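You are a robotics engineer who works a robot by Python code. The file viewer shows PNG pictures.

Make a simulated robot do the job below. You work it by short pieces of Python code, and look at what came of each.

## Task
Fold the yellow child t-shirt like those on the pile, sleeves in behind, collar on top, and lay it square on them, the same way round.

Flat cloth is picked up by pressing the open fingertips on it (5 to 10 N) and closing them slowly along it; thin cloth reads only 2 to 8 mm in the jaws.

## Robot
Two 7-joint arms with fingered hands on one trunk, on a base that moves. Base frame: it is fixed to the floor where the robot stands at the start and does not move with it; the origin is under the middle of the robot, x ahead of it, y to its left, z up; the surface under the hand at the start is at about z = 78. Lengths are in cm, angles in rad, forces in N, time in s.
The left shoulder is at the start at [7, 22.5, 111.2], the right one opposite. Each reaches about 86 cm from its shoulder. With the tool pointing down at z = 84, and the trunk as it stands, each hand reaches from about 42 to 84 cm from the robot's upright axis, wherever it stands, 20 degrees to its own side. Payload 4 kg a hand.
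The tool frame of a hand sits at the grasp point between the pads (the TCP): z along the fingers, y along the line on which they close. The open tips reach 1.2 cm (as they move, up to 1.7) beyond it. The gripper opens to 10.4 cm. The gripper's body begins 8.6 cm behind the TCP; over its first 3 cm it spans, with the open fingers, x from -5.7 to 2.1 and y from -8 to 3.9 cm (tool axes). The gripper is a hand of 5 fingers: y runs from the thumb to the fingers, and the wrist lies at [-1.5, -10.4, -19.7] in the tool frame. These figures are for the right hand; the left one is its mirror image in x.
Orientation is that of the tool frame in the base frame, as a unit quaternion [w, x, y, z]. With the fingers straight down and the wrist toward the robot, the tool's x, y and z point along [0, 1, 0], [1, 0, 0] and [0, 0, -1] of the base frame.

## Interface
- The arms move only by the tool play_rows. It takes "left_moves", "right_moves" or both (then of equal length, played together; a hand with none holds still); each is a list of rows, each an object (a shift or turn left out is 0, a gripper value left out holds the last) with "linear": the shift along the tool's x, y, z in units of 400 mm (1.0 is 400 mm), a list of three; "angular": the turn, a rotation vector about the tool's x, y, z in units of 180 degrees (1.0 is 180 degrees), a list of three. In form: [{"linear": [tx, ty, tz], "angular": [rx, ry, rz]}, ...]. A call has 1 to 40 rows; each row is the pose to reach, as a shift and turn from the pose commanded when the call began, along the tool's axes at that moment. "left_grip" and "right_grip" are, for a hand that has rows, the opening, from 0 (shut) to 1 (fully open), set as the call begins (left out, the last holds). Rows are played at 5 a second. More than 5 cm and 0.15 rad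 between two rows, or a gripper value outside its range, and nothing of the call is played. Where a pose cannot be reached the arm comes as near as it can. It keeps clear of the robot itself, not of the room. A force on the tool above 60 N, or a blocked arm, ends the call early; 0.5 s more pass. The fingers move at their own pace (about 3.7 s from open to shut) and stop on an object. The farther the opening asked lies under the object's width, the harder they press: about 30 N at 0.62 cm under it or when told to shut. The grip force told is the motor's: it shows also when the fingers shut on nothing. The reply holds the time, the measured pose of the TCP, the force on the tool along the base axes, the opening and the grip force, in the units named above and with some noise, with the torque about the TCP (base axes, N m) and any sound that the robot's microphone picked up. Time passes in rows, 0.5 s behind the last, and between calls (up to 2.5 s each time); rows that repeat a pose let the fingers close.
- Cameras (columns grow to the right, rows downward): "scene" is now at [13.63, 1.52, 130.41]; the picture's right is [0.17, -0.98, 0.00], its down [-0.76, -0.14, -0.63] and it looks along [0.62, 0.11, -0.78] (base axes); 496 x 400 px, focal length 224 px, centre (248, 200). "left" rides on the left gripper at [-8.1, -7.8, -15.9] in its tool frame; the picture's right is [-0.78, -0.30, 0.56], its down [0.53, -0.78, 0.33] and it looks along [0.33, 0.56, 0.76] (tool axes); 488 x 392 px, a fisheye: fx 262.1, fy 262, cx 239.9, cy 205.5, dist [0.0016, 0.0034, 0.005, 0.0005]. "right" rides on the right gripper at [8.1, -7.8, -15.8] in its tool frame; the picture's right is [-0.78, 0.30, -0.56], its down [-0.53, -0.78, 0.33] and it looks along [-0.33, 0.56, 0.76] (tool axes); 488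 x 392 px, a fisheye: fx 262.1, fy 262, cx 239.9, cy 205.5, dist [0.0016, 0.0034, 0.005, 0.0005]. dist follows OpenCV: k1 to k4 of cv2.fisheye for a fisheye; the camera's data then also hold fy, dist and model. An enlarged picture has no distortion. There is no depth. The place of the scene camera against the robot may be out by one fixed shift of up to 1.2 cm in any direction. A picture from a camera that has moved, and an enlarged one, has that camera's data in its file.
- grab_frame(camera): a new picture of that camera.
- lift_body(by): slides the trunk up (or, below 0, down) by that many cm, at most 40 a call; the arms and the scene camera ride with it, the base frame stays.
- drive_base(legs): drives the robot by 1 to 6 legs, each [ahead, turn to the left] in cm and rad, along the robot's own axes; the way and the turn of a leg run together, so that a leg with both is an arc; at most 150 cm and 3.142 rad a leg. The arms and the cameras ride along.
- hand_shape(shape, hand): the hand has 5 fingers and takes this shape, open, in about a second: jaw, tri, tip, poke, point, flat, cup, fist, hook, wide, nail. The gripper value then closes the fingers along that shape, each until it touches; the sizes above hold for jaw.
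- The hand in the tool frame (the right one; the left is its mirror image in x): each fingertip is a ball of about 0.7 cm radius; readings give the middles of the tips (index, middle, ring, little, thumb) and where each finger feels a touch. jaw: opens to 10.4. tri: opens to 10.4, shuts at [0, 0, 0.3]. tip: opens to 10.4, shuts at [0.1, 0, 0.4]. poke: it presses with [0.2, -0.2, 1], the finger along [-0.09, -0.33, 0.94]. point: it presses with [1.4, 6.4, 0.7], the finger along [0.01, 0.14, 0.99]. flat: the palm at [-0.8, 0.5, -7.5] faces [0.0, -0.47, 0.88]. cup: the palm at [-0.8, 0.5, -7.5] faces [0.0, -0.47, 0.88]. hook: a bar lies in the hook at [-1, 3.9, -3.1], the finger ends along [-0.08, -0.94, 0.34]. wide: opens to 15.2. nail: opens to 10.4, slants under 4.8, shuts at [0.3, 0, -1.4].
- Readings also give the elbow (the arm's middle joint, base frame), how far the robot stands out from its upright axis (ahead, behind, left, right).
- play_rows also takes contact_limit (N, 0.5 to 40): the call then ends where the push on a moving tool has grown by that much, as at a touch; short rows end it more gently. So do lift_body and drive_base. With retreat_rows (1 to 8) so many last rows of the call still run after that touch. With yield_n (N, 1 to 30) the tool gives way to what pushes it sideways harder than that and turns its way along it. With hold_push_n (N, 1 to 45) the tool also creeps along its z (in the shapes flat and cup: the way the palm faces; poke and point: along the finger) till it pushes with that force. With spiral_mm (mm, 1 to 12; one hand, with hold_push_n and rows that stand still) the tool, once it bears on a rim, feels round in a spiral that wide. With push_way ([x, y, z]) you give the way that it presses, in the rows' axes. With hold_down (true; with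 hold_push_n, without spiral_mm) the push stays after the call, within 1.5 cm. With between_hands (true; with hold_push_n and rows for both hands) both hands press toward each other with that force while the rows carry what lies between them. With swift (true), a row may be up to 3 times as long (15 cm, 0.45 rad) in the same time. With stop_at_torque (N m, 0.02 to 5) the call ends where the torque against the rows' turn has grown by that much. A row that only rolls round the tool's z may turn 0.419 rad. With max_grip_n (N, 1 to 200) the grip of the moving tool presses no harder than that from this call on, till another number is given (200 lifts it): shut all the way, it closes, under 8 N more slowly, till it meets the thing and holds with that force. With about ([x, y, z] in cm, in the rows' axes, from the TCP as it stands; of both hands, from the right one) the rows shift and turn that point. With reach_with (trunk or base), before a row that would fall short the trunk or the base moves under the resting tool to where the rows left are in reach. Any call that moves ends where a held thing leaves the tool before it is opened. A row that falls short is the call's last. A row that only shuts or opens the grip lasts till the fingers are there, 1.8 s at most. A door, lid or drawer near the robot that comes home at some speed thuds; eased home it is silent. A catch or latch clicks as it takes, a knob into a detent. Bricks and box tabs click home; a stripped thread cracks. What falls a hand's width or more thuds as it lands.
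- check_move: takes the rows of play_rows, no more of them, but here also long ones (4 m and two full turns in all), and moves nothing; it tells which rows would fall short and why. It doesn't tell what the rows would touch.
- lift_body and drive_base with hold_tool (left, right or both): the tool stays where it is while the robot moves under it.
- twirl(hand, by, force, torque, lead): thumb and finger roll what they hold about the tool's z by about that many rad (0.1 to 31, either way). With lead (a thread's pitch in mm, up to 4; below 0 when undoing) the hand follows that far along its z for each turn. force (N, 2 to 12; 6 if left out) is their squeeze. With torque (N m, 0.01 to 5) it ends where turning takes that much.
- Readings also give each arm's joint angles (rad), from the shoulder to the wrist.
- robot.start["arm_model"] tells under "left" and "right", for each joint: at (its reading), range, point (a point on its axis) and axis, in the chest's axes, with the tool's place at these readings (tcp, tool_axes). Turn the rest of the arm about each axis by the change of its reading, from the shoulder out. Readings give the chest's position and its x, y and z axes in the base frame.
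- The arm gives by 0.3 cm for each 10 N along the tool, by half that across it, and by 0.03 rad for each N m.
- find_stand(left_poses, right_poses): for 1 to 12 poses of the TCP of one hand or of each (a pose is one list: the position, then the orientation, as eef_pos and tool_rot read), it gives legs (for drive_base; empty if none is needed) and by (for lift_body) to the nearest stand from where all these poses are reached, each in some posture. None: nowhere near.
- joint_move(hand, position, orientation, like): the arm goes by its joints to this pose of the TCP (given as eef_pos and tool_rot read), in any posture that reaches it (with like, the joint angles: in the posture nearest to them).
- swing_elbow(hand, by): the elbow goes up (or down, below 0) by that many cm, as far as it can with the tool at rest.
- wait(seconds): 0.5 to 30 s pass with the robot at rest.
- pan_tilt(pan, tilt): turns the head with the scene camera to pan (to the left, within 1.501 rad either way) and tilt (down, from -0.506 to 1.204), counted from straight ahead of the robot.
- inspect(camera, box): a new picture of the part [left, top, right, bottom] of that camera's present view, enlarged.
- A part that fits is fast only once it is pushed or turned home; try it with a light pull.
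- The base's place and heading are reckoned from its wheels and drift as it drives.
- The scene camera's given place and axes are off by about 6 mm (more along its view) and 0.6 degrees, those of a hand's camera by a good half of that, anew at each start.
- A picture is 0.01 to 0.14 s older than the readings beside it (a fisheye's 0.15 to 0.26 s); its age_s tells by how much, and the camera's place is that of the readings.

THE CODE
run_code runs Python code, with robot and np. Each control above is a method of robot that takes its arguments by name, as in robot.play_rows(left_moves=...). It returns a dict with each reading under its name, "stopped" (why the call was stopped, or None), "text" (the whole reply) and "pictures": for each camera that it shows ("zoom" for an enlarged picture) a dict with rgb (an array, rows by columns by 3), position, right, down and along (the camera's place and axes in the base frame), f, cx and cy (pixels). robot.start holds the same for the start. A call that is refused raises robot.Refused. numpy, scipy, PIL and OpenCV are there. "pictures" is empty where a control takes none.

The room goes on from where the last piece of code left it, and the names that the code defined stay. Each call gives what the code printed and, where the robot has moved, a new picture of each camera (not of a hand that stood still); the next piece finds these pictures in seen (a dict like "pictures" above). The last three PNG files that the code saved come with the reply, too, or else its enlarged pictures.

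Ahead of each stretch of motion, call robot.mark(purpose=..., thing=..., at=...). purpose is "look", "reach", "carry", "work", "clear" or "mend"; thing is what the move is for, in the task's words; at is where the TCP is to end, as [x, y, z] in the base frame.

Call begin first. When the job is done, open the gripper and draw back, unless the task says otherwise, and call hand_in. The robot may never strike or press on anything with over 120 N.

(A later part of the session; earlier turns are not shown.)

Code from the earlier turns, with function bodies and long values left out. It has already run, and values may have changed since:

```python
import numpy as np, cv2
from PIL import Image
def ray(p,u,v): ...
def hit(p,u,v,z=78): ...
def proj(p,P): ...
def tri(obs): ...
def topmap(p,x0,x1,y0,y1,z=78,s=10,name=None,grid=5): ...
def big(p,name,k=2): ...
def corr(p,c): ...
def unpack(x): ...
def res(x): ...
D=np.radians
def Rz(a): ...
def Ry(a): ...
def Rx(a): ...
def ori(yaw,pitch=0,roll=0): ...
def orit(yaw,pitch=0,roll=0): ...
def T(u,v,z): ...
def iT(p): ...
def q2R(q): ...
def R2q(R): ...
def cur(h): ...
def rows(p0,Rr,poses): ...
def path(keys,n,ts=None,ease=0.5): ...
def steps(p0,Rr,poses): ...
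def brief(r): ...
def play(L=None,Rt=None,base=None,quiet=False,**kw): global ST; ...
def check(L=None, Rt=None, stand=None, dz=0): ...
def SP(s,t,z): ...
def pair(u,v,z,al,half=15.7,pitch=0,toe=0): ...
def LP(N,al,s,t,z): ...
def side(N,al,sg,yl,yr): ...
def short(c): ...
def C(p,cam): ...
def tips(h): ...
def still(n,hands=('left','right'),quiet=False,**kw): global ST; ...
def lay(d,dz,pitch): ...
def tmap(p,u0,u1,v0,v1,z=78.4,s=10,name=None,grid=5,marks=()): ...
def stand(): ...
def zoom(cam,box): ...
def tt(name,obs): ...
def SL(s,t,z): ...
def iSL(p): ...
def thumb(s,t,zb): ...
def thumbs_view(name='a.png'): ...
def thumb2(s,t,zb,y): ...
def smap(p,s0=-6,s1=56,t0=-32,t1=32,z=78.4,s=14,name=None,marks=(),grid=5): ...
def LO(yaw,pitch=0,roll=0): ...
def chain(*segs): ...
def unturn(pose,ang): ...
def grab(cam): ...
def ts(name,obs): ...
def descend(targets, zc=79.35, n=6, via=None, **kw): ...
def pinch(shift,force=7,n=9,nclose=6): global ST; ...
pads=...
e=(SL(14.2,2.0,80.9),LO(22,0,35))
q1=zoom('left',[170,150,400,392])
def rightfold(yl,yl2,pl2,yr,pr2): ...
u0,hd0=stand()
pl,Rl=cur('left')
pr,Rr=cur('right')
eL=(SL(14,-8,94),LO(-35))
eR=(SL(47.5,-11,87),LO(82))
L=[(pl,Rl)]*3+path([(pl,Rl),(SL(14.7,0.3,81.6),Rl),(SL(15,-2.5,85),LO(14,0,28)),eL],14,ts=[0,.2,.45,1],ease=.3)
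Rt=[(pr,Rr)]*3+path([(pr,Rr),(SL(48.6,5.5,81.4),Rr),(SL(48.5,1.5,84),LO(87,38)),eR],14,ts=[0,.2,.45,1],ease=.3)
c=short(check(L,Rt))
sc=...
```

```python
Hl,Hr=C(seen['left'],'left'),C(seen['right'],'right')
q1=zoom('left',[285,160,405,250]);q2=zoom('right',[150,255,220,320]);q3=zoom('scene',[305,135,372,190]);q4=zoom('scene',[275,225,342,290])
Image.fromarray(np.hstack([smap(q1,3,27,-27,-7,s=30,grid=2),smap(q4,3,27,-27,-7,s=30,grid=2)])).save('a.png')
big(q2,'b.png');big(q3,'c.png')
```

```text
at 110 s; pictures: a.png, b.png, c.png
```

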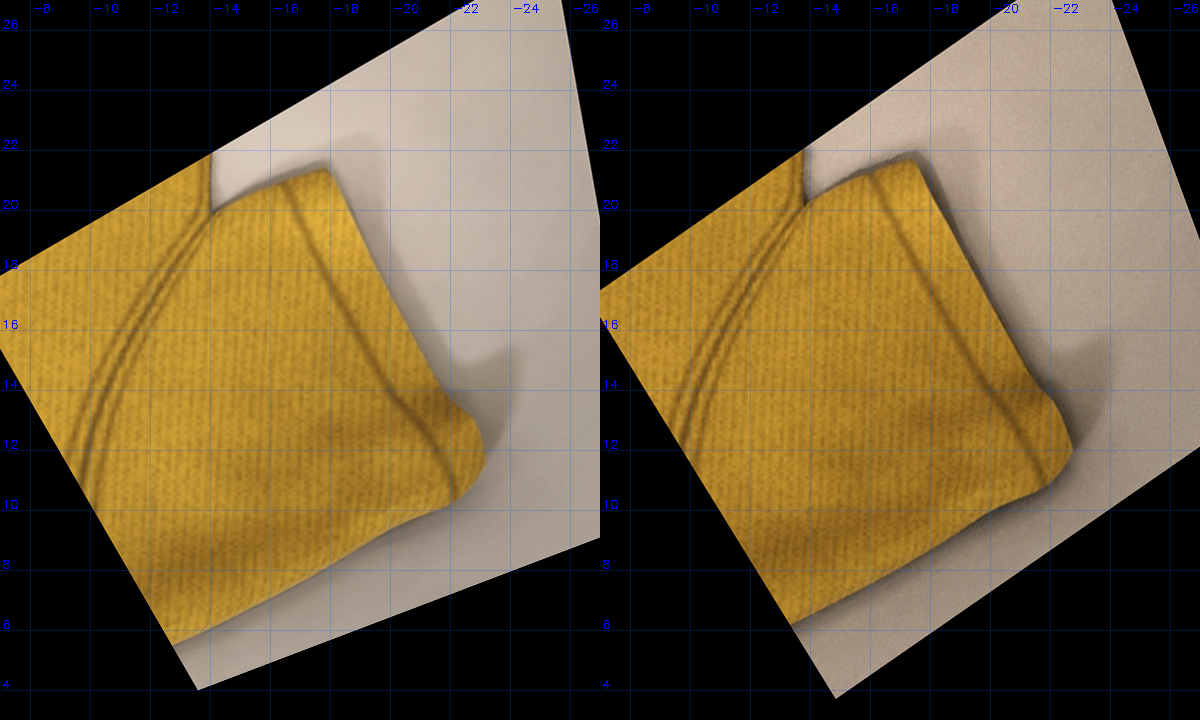

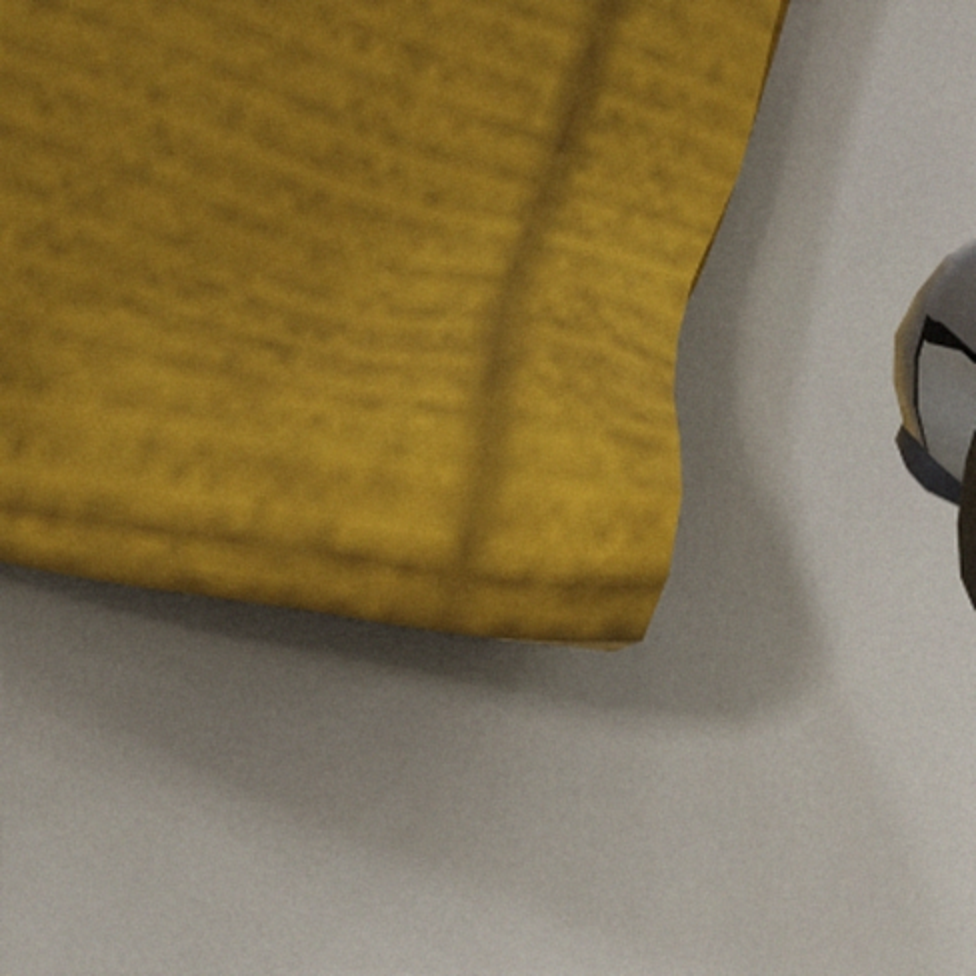

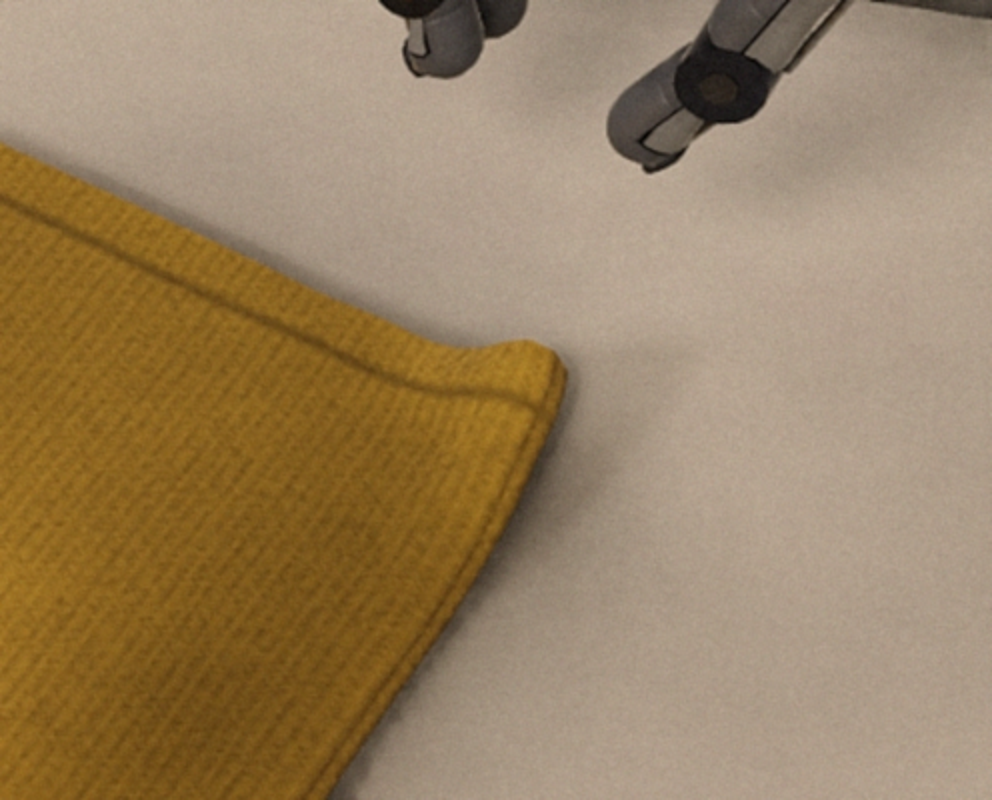

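```python
X=iSL(ts('hem corner',[(q2,655/2,605/2),(q3,562/2,362/2)]))
print(iSL(hit(q2,0,565/2,78.5)),iSL(hit(q2,740/2,180/2,78.5)))
nn=np.array([0.48,-0.88]);E=np.array([12.7,-22.4]);cL=E-2.25*nn
tL=(SL(cL[0],cL[1],79.3),LO(-61))
tR=(SL(X[0]-1.7,X[1]+1.4,79.3),LO(86));print(iSL(tL[0]),iSL(tR[0]))
pl,Rl=cur('left');pr,Rr=cur('right')
L=path([(pl,Rl),(tL[0]+[0,0,6],tL[1]),(tL[0]+[0,0,3],tL[1])],9,ts=[0,.75,1]);Rt=path([(pr,Rr),(tR[0]+[0,0,3],tR[1])],9)
c=short(check(L+[tL],Rt+[tR]));print(c,steps(pl,Rl,L))
robot.mark(purpose='reach',thing='right cuff and right hem corner of the yellow t-shirt',at=tR[0].tolist())
if 'every row' in c:
    r=play(L,Rt)
    def preview(name='a.png',z=78.4):
        ims=[]
        for h,box in (('left',[180,170,360,330]),('right',[130,170,310,330])):
            p=zoom(h,box);im=cv2.resize(p['rgb'],None,fx=1.5,fy=1.5,interpolation=cv2.INTER_CUBIC)
            for t in tips(h)[[0,1,2,4]]:
                u=proj(p,np.r_[t[:2],z])*1.5;cv2.circle(im,(int(u[0]),int(u[1])),5,(255,0,0),-1)
            ims.append(im)
        Image.fromarray(np.hstack(ims)).save(name)
    preview()
```

```text
hem corner [ 48.367 -13.954  79.848] [0.09 0.09]
[ 44.083 -14.769  78.5  ] [ 48.724 -10.52   78.5  ]
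[ 11.62 -20.42  79.3 ] [ 46.667 -12.554  79.3  ]
every row is in reach (np.float64(3.154148847837072), 0.08425429026075286)
stopped: None
left pos [50.85, -14.48, 82.2] table [52.856  1.297 82.2  ] F [1.7, 1.3, 3.2] w 2.65 gf 0.1 elbow [52.8, 26.5, 98.8]
right pos [83.66, -29.39, 82.26] table [88.615 -3.182 82.26 ] F [0.7, 2.2, -1.1] w 2.59 gf 0.0 elbow [50.7, -51.2, 109.4]
base [23.06, -2.28, 0.333] chest [23.35, -2.1, 111.22]
  | left_fingertips: [[-0.59, 2.01, 0.37], [1.17, 2.06, 0.37], [2.7, 2.02, -0.1], [4.33, 2.22, -1.18], [-0.03, -2.11, 0.36]]
  | right_fingertips: [[0.64, 1.99, 0.43], [-1.17, 2.04, 0.35], [-2.69, 1.96, 0.08], [-4.28, 2.18, -1.17], [-0.01, -2.14, 0.27]]
  | left joints allow a turn about the tool's z of: [0.873, -0.873]
  | right joints allow a turn about the tool's z of: [3.142, -2.618]
at 113 s; pictures: scene, right, left, a.png
```

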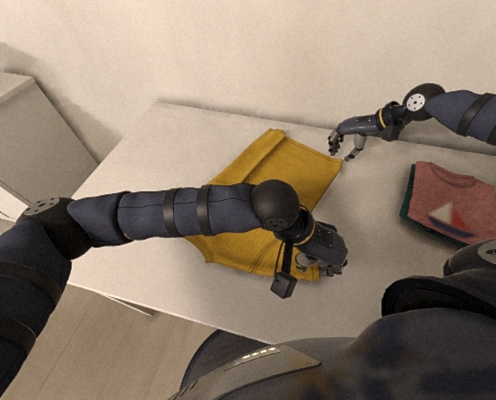

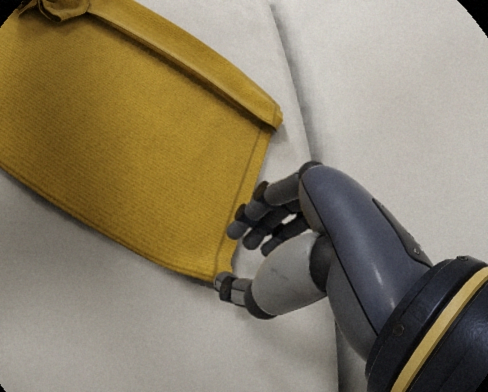

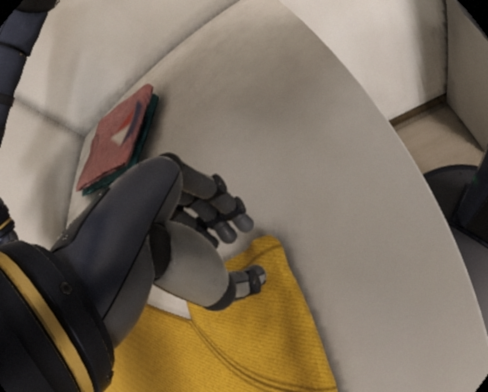

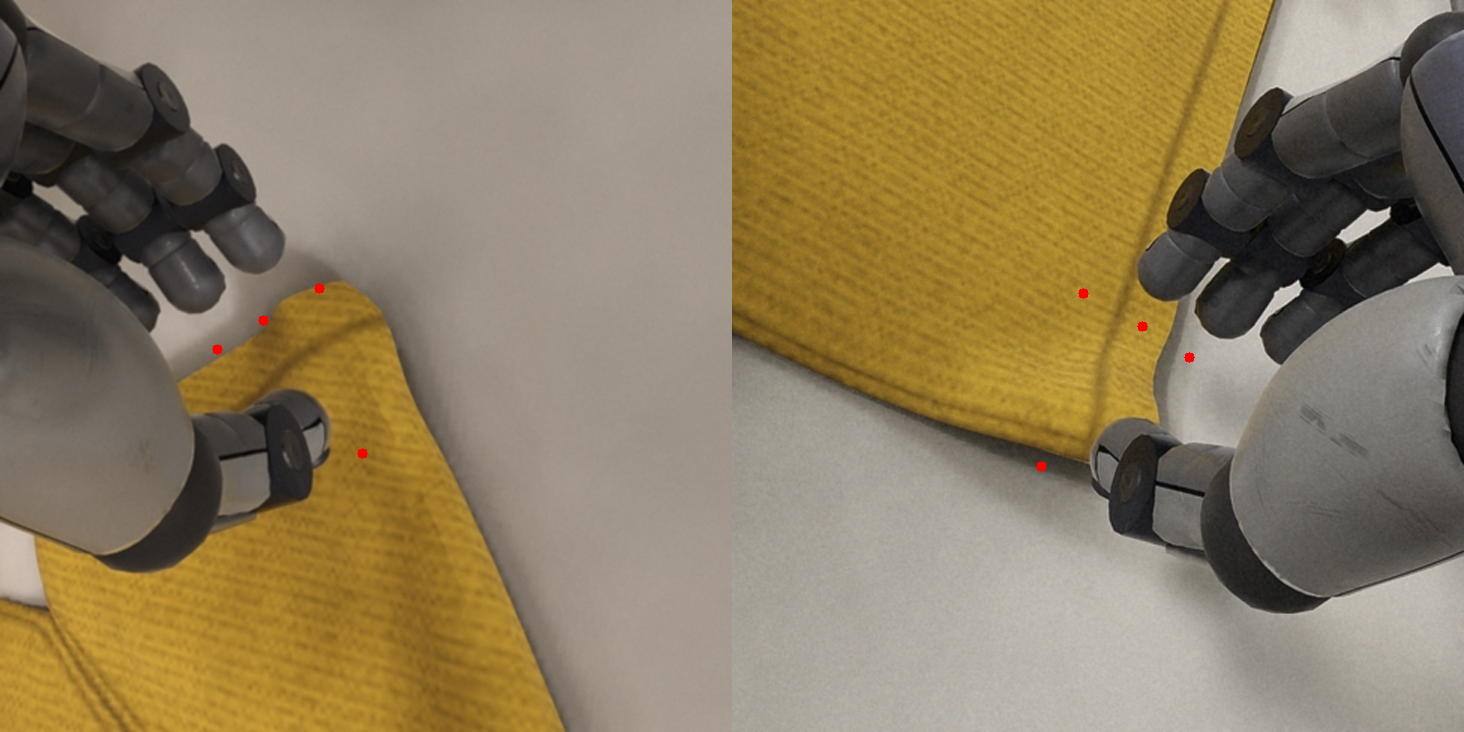

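```python
cL=E-2.6*nn
tL=(SL(cL[0],cL[1],79.3),LO(-61));tR=(SL(47.0,-13.15,79.3),LO(86))
r=descend({'left':tL,'right':tR},n=3)
if r is not None:
    robot.mark(purpose='work',thing='pinch the right side of the yellow t-shirt',at=tR[0].tolist())
    r=pinch({'left':-1.2,'right':1.1},n=8,nclose=5)
    pads()
    for h in ('left','right'): print(iSL(cur(h)[0]))
```

```text
stopped in row 6 (left hand): the force on the tool changed by as much as was asked; the commanded pose now lies on the row's line, as far along as the tool got {'left': (array([ 11.425, -20.16 ,  79.34 ]), [-0.9, 1.6, 3.8]), 'right': (array([ 47.033, -13.173,  79.32 ]), [0.3, 1.4, 0.2])}
{'left': (array([ 11.463, -20.144,  79.35 ]), [-0.6, 1.3, 6.2]), 'right': (array([ 47.013, -13.113,  79.19 ]), [-0.2, -0.1, 6.3])}
stopped: None
left pos [51.13, -12.98, 79.4] table [52.677  2.812 79.4  ] F [1.0, -1.2, 5.0] w 0.0 gf 30.4 elbow [51.2, 27.9, 95.9]
right pos [84.31, -29.26, 79.29] table [89.197 -2.865 79.29 ] F [2.8, 0.3, 6.5] w 0.0 gf 30.1 elbow [51.5, -50.7, 107.9]
base [23.06, -2.28, 0.333] chest [23.23, -2.04, 111.23]
  | left_mean force: [-0.08, -3.46, 7.35]
  | left_fingertips: [[-0.67, 0.38, 0.52], [1.0, 0.2, 0.45], [2.79, 0.03, 0.16], [4.3, 0.08, -1.24], [-0.14, -0.94, 0.35]]
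  | right_mean force: [1.0, 1.96, 7.21]
  | right_fingertips: [[0.76, 0.44, 0.54], [-0.72, 0.44, 0.41], [-2.75, 0.01, -0.03], [-4.35, 0.24, -1.22], [0.06, -0.52, 0.38]]
  | left joints allow a turn about the tool's z of: [1.047, -1.047]
  | right joints allow a turn about the tool's z of: [3.142, -2.618]
[ 10.873 -19.123  79.4  ]
[ 47.132 -11.966  79.29 ]
at 120 s; pictures: scene, right, left, a.png
```

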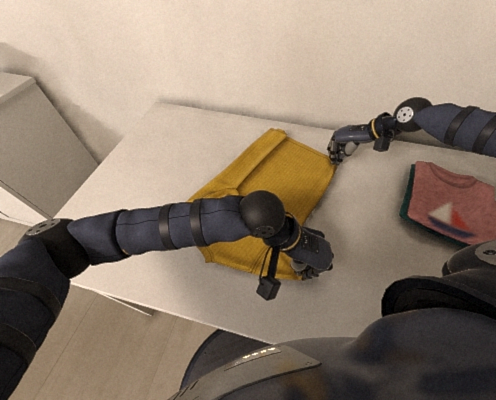

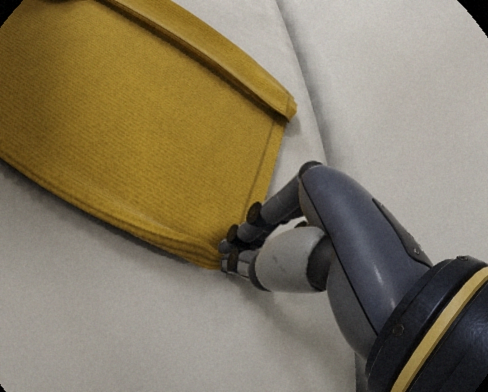

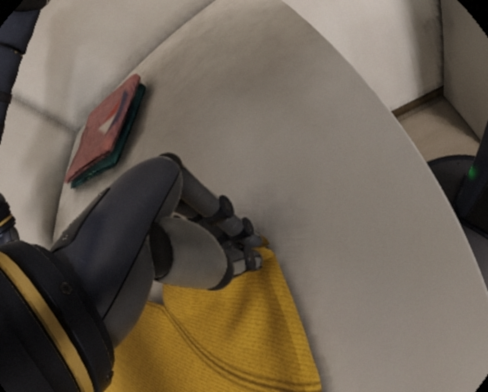

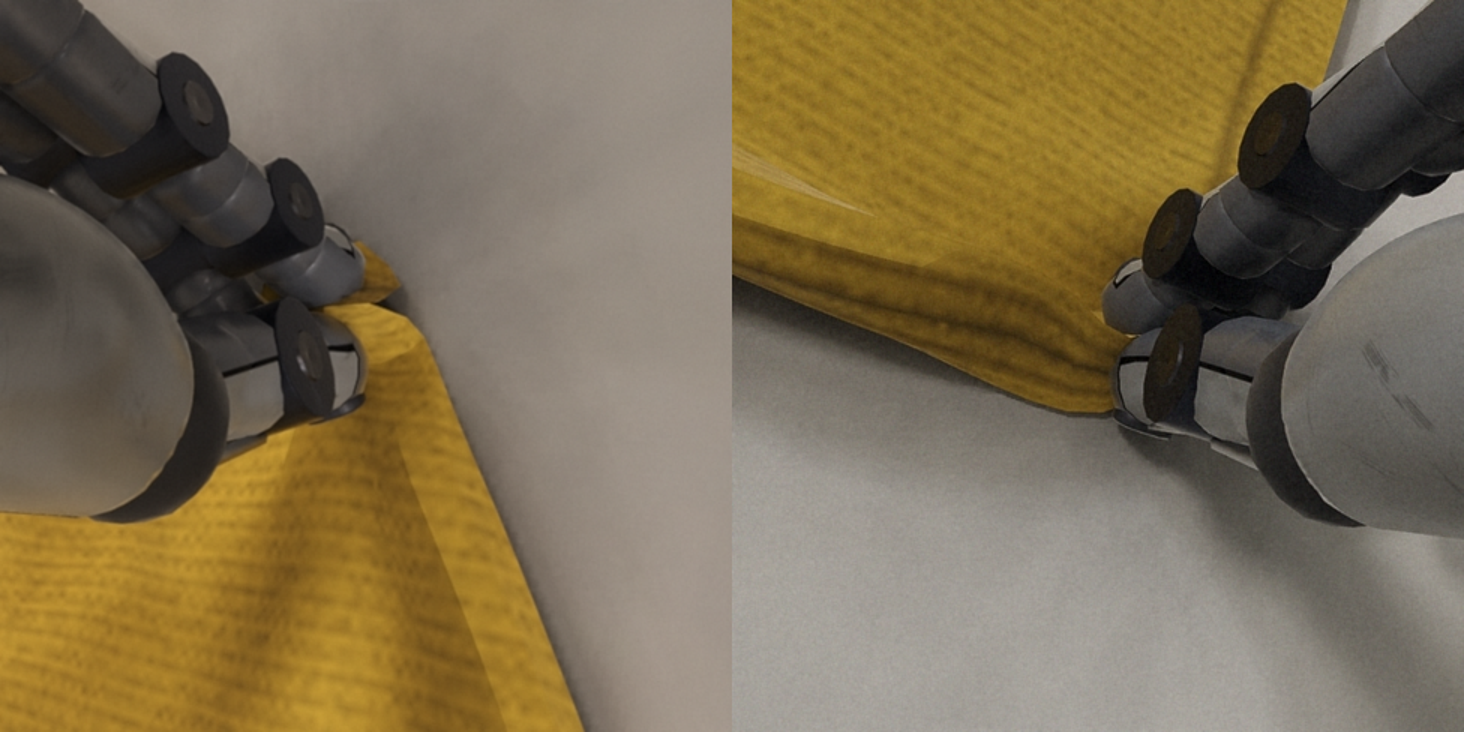

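```python
pl,Rl=cur('left');pr,Rr=cur('right')
kL=[(pl,Rl),(SL(11,-17.3,84),LO(-63,0)),(SL(11.2,-12.5,88),LO(-68,5)),(SL(11.6,-5.5,89.6),LO(-76,15)),(SL(12,1.5,87.5),LO(-85,28)),(SL(12.4,7.0,82.3),LO(-92,40))]
kR=[(pr,Rr),(SL(47.1,-11.6,80.8),LO(86,0)),(SL(47.2,-9.8,82.3),LO(86,-5)),(SL(47.3,-7,82.9),LO(86,-12)),(SL(47.4,-4.5,82.2),LO(86,-20)),(SL(47.5,-2.7,80.5),LO(86,-28))]
tsx=[0,.15,.33,.54,.76,1]
L=path(kL,19,ts=tsx);Rt=path(kR,19,ts=tsx)
c=check(L,Rt);print(c['text'],steps(pl,Rl,L),steps(pr,Rr,Rt))
robot.mark(purpose='work',thing='fold the right side and sleeve of the yellow t-shirt in',at=kL[-1][0].tolist())
if 'every row' in c['text']:
    r=play(L,Rt)
    sc=zoom('scene',[135,110,365,295]);big(sc,'b.png');smap(sc,name='a.png',z=79.2)
    pads('c.png')
```

```text
every row is in reach
left fingertips at the last pose, as now bent (base frame): [[67.2, 6.9, 81.9], [68.7, 6.0, 81.8], [70.3, 5.2, 81.9], [71.9, 4.8, 82.9], [68.4, 7.4, 81.1]]
right fingertips at the last pose, as now bent (base frame): [[89.7, -21.6, 79.4], [90.8, -22.5, 79.5], [92.2, -24.0, 80.0], [93.9, -24.5, 81.0], [89.7, -22.6, 79.9]] (np.float64(2.315257896209689), 0.08045614147671121) (np.float64(0.9388663416350589), 0.04107681246700456)
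stopped: None
left pos [68.14, 6.95, 82.03] table [62.991 26.899 82.03 ] F [0.4, 0.1, -0.9] w 0.0 gf 29.9 elbow [52.6, 26.2, 98.2]
right pos [90.12, -22.15, 80.03] table [92.63   5.651 80.03 ] F [1.8, 1.4, -1.3] w 0.0 gf 29.5 elbow [64.0, -37.9, 101.6]
base [23.06, -2.28, 0.333] chest [23.35, -2.1, 111.26]
  | left_fingertips: [[-0.74, 0.46, 0.39], [0.99, 0.13, 0.39], [2.79, 0.03, 0.16], [4.3, 0.08, -1.24], [-0.07, -0.82, 0.33]]
  | right_fingertips: [[0.76, 0.44, 0.54], [-0.67, 0.49, 0.54], [-2.75, 0.01, -0.03], [-4.35, 0.24, -1.22], [0.09, -0.41, 0.44]]
  | left joints allow a turn about the tool's z of: [0.0, -4.538]
  | right joints allow a turn about the tool's z of: [2.618, -0.873]
at 124 s; pictures: scene, right, left, b.png, a.png, c.png
```

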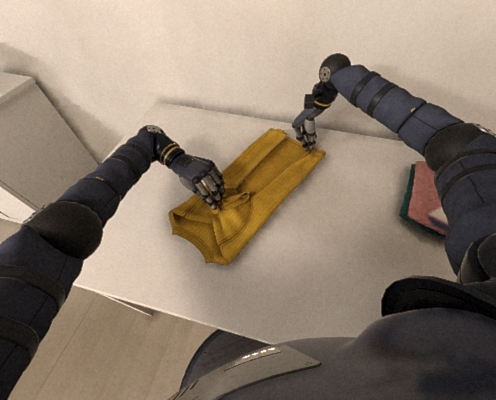

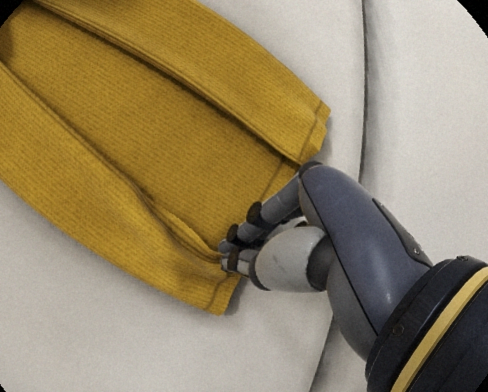

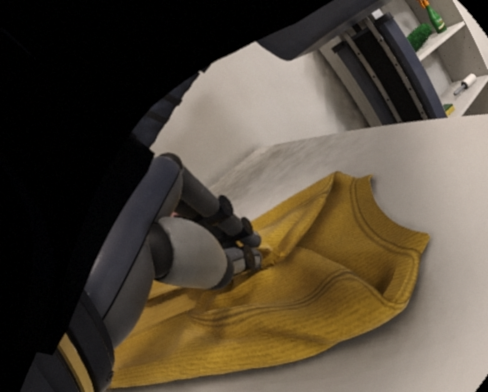

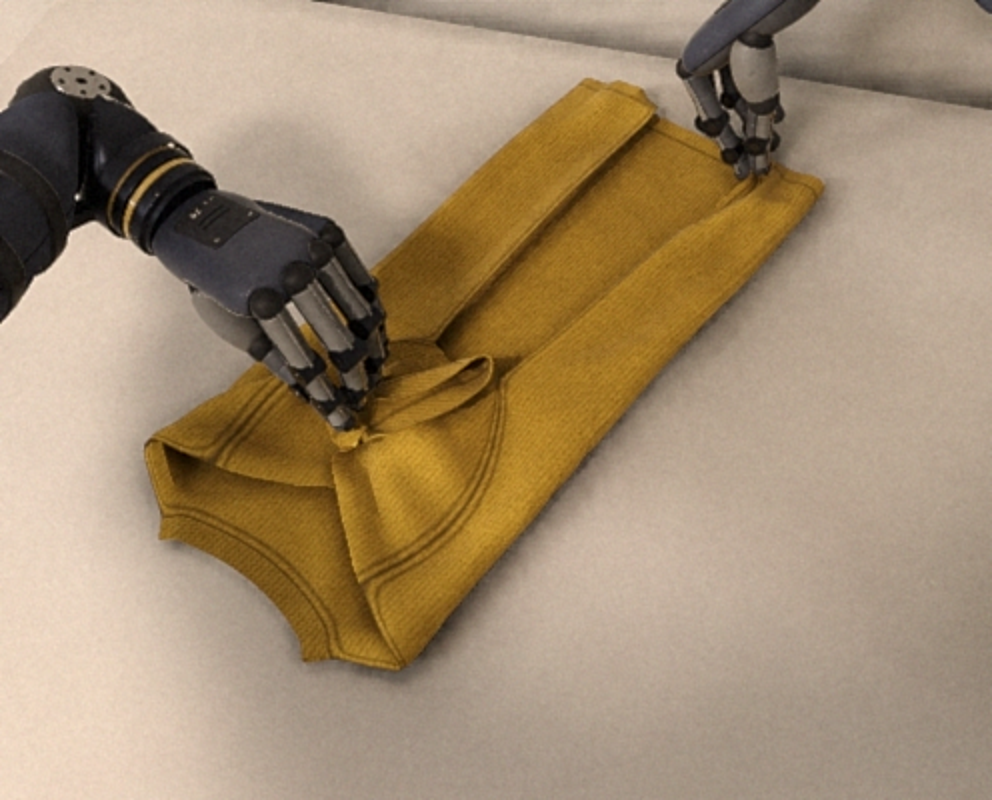

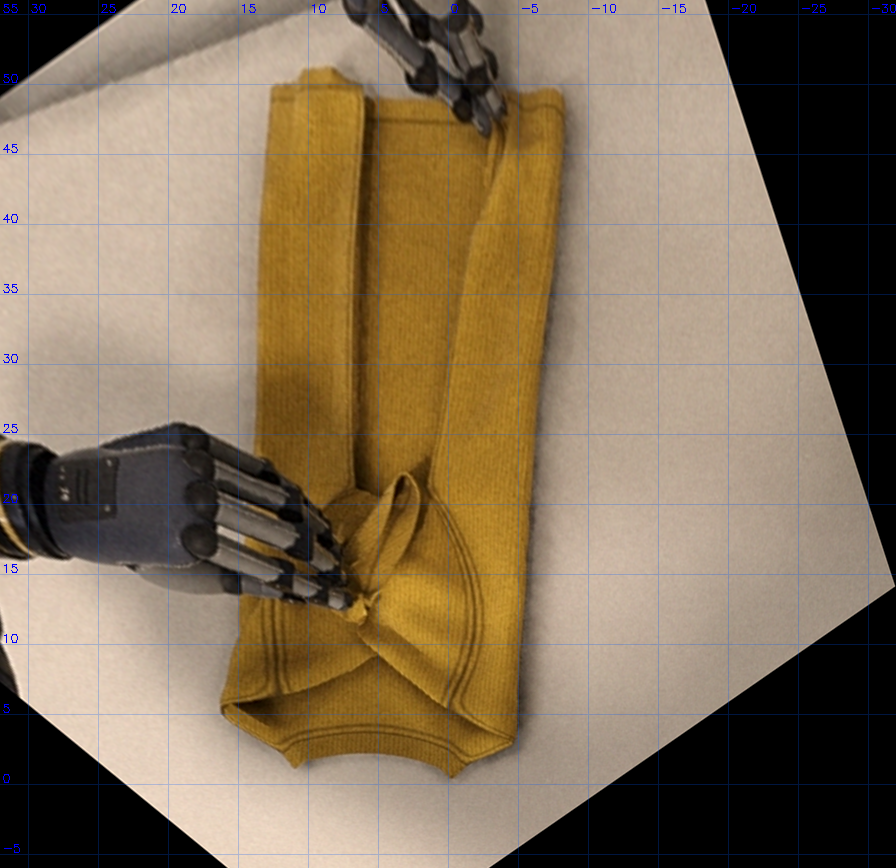

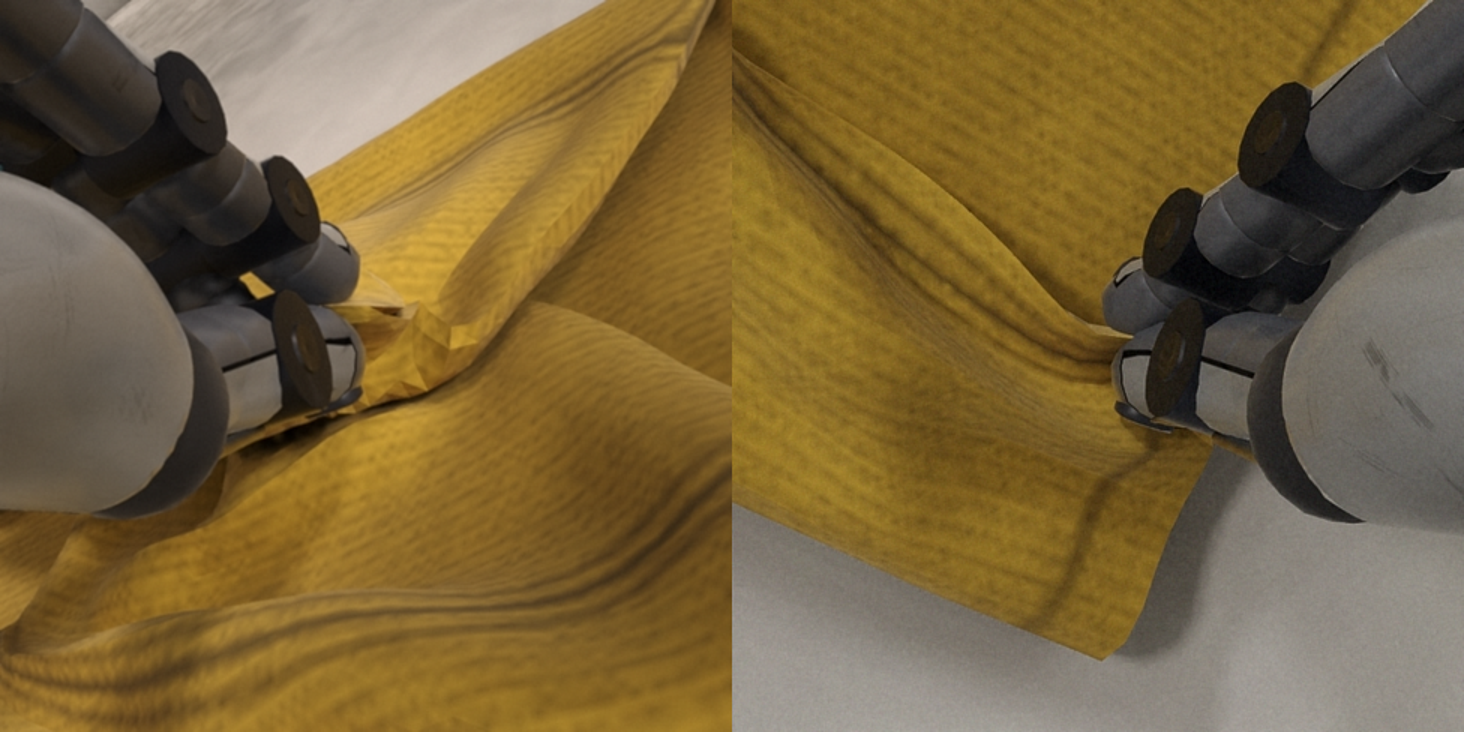

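```python
eL=(SL(12.6,7.9,82.2),LO(-92,40));eR=(SL(47.6,0.6,80.6),LO(86,-28))
L=path([cur('left'),eL],4);Rt=path([cur('right'),eR],4)
c=short(check(L,Rt));print(c)
robot.mark(purpose='work',thing='fold the right side and sleeve of the yellow t-shirt in',at=eR[0].tolist())
if 'every row' in c:
    r=play(L,Rt,quiet=True)
    sc=zoom('scene',[135,110,365,295]);smap(sc,name='a.png',z=79.2)
```

```text
every row is in reach
at 126 s; pictures: scene, right, left, a.png
```

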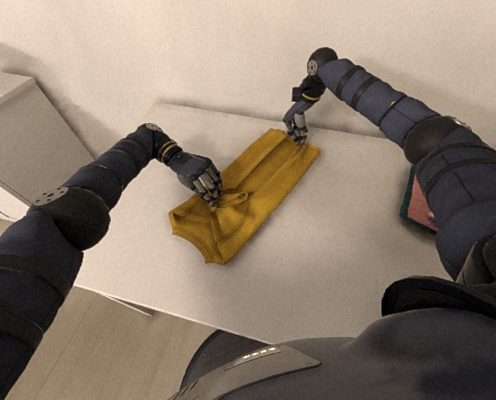

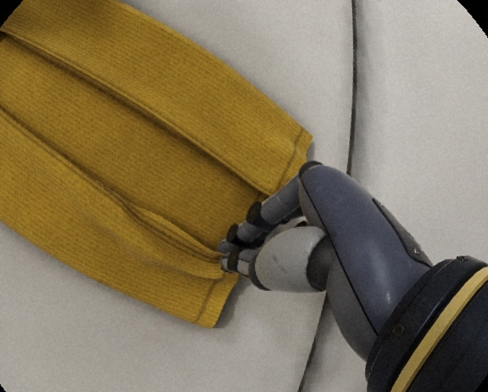

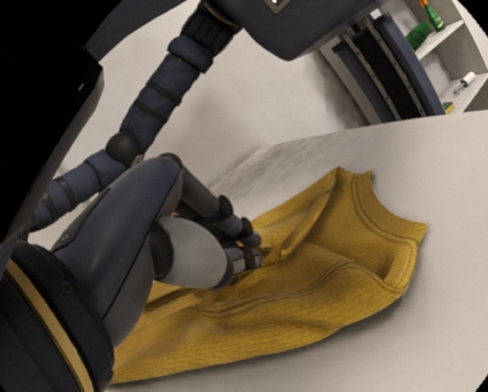

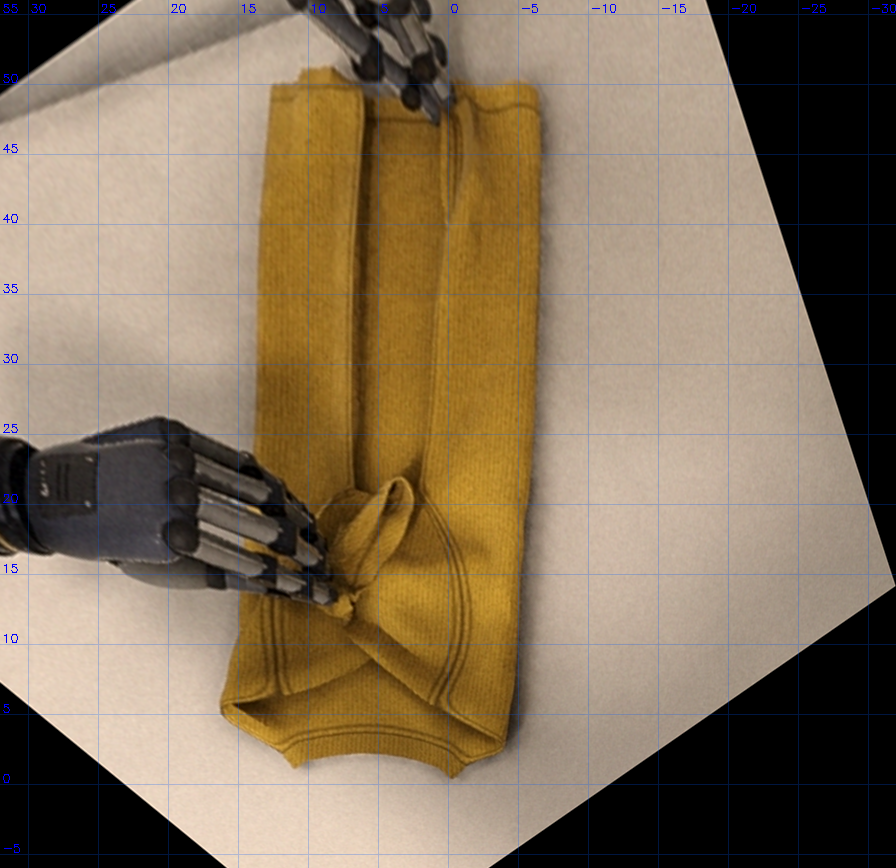

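```python
pl,Rl=cur('left');pr,Rr=cur('right')
eL=(SL(18,14,93),LO(-60));eR=(SL(46,1,90),LO(55))
robot.mark(purpose='clear',thing='right flap of the yellow t-shirt',at=eR[0].tolist())
L=[(pl,Rl)]*3+path([(pl,Rl),(SL(12.9,9.8,82.7),Rl),(SL(13.5,12.3,85.5),LO(-88,34)),eL],11,ts=[0,.22,.5,1],ease=.3)
Rt=[(pr,Rr)]*3+path([(pr,Rr),(SL(47.6,2.0,81.2),Rr),(SL(47.4,3,84),LO(80,-20)),eR],11,ts=[0,.22,.5,1],ease=.3)
c=short(check(L,Rt));print(c,steps(pl,Rl,L),steps(pr,Rr,Rt))
if 'every row' in c:
    r=play(L,Rt,left_grip=0.25,right_grip=0.25)
    sc=zoom('scene',[135,110,365,295]);big(sc,'b.png');smap(sc,name='a.png',z=79.2)
```

```text
left hand would fall short: row 4, 5, 6, 7, 8 (row 4: joint 6 at its end (1 is at the shoulder); short by 0.5 cm and 0.0 rad; another posture of the arm reaches the last  (np.float64(1.7104789893864296), 0.15753174411609527) (np.float64(1.2537097914446698), 0.11483907417866679)
at 126 s; pictures: scene
```

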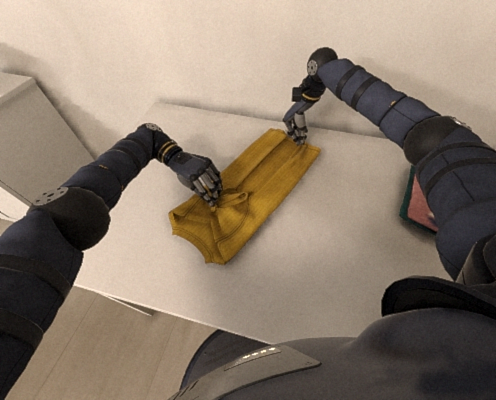

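```python
L=[(pl,Rl)]*3+path([(pl,Rl),(SL(12.9,9.6,82.7),LO(-84,34)),(SL(13.5,11.8,85.5),LO(-74,24)),eL],12,ts=[0,.27,.55,1],ease=.3)
Rt=[(pr,Rr)]*3+path([(pr,Rr),(SL(47.6,2.0,81.2),Rr),(SL(47.4,3,84),LO(80,-20)),eR],12,ts=[0,.22,.5,1],ease=.3)
c=short(check(L,Rt));print(c,steps(pl,Rl,L),steps(pr,Rr,Rt))
if 'every row' in c:
    r=play(L,Rt,left_grip=0.25,right_grip=0.25)
    sc=zoom('scene',[135,110,365,295]);big(sc,'b.png');smap(sc,name='a.png',z=79.2)
```

```text
every row is in reach (np.float64(1.755003901386701), 0.10046678865077793) (np.float64(1.1468056652578298), 0.1063784927879174)
stopped: None
left pos [76.81, 9.04, 92.97] table [70.647 31.472 92.97 ] F [-2.0, 2.1, 2.2] w 2.7 gf 0.0 elbow [52.8, 34.9, 112.8]
right pos [91.19, -18.3, 90.07] table [92.507  9.645 90.07 ] F [-0.3, 0.6, -1.2] w 2.7 gf 0.0 elbow [59.8, -44.1, 103.7]
base [23.06, -2.28, 0.333] chest [23.31, -2.09, 111.25]
  | left_fingertips: [[-0.62, 1.97, 0.39], [1.09, 2.06, 0.41], [2.64, 1.91, 0.03], [4.27, 2.29, -1.18], [-0.07, -2.12, 0.27]]
  | right_fingertips: [[0.65, 1.96, 0.41], [-1.09, 2.02, 0.37], [-2.81, 1.98, -0.03], [-4.33, 2.2, -1.23], [-0.04, -2.11, 0.31]]
  | left joints allow a turn about the tool's z of: [0.698, -2.618]
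  | right joints allow a turn about the tool's z of: [2.967, -2.094]
at 130 s; pictures: scene, right, left, b.png, a.png
```

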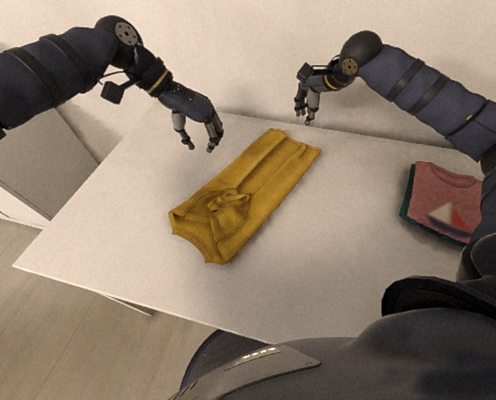

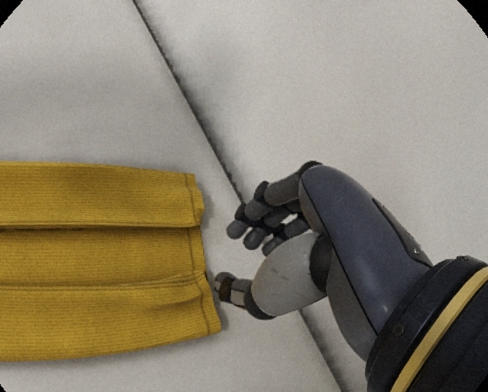

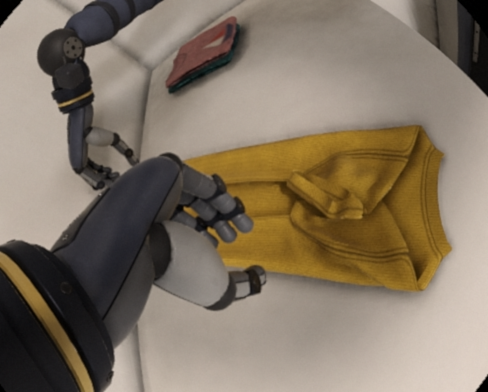

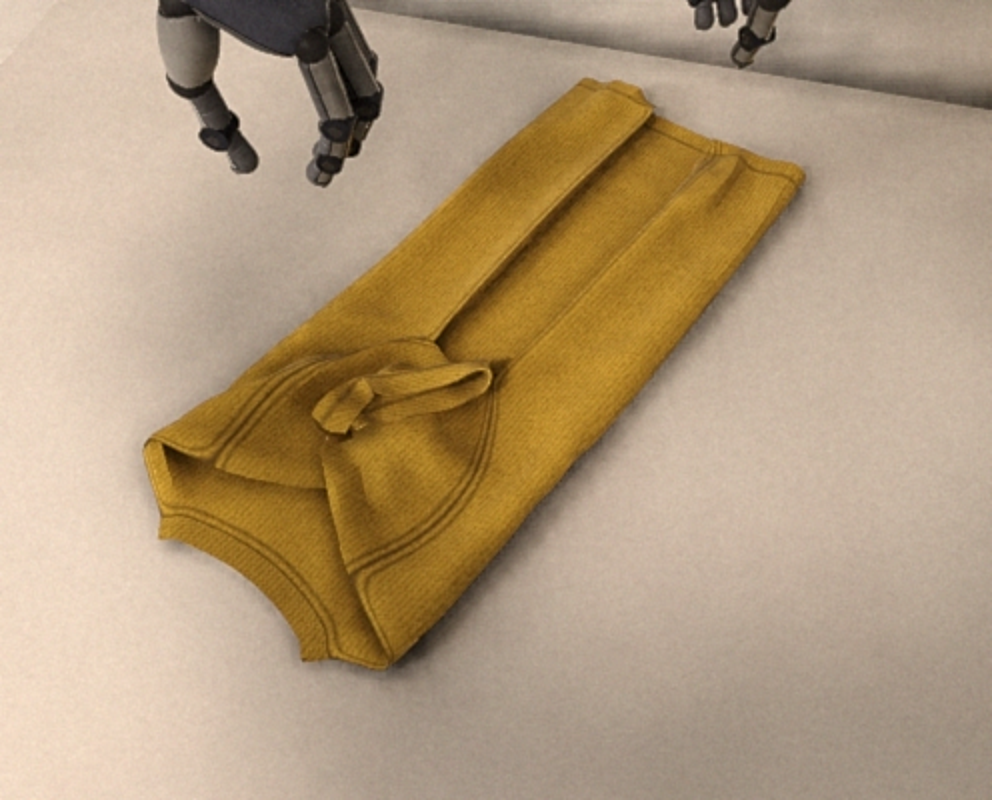

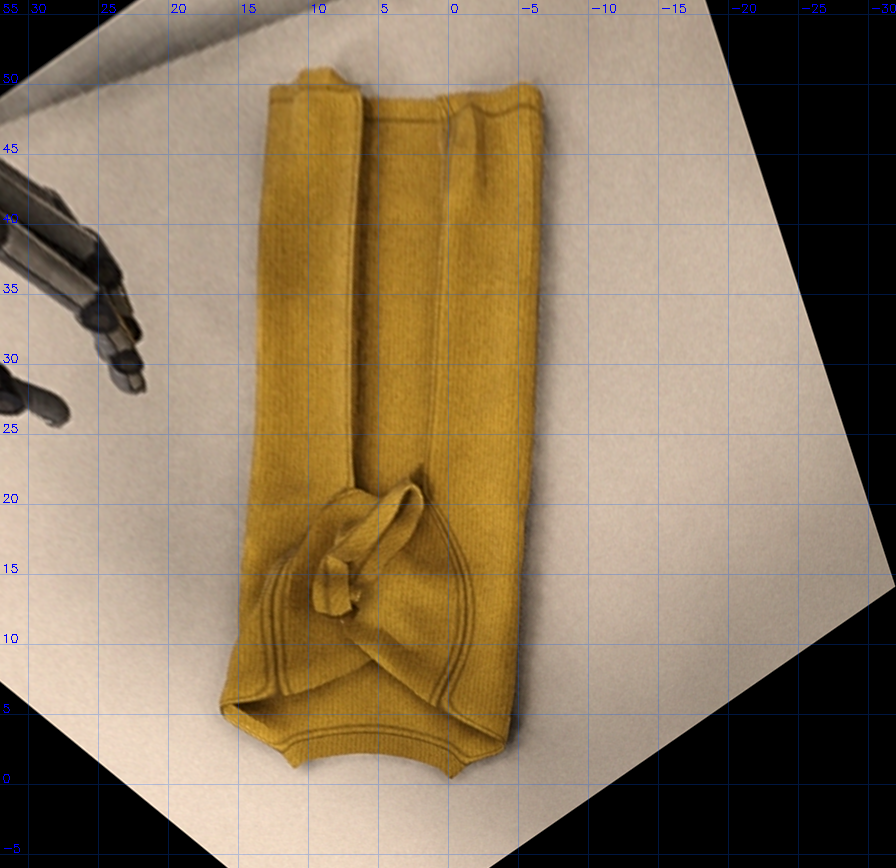

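```python
q1=zoom('left',[275,140,395,250]);q2=zoom('scene',[192,172,259,228]);q5=zoom('left',[370,110,470,300]);q6=zoom('scene',[160,195,240,270])
big(q1,'a.png');big(q2,'b.png')
Image.fromarray(np.hstack([q5['rgb'][44:444],q6['rgb']])).resize((1968,800),Image.BICUBIC).save('c.png')
```

```text
at 130 s; pictures: a.png, b.png, c.png
```

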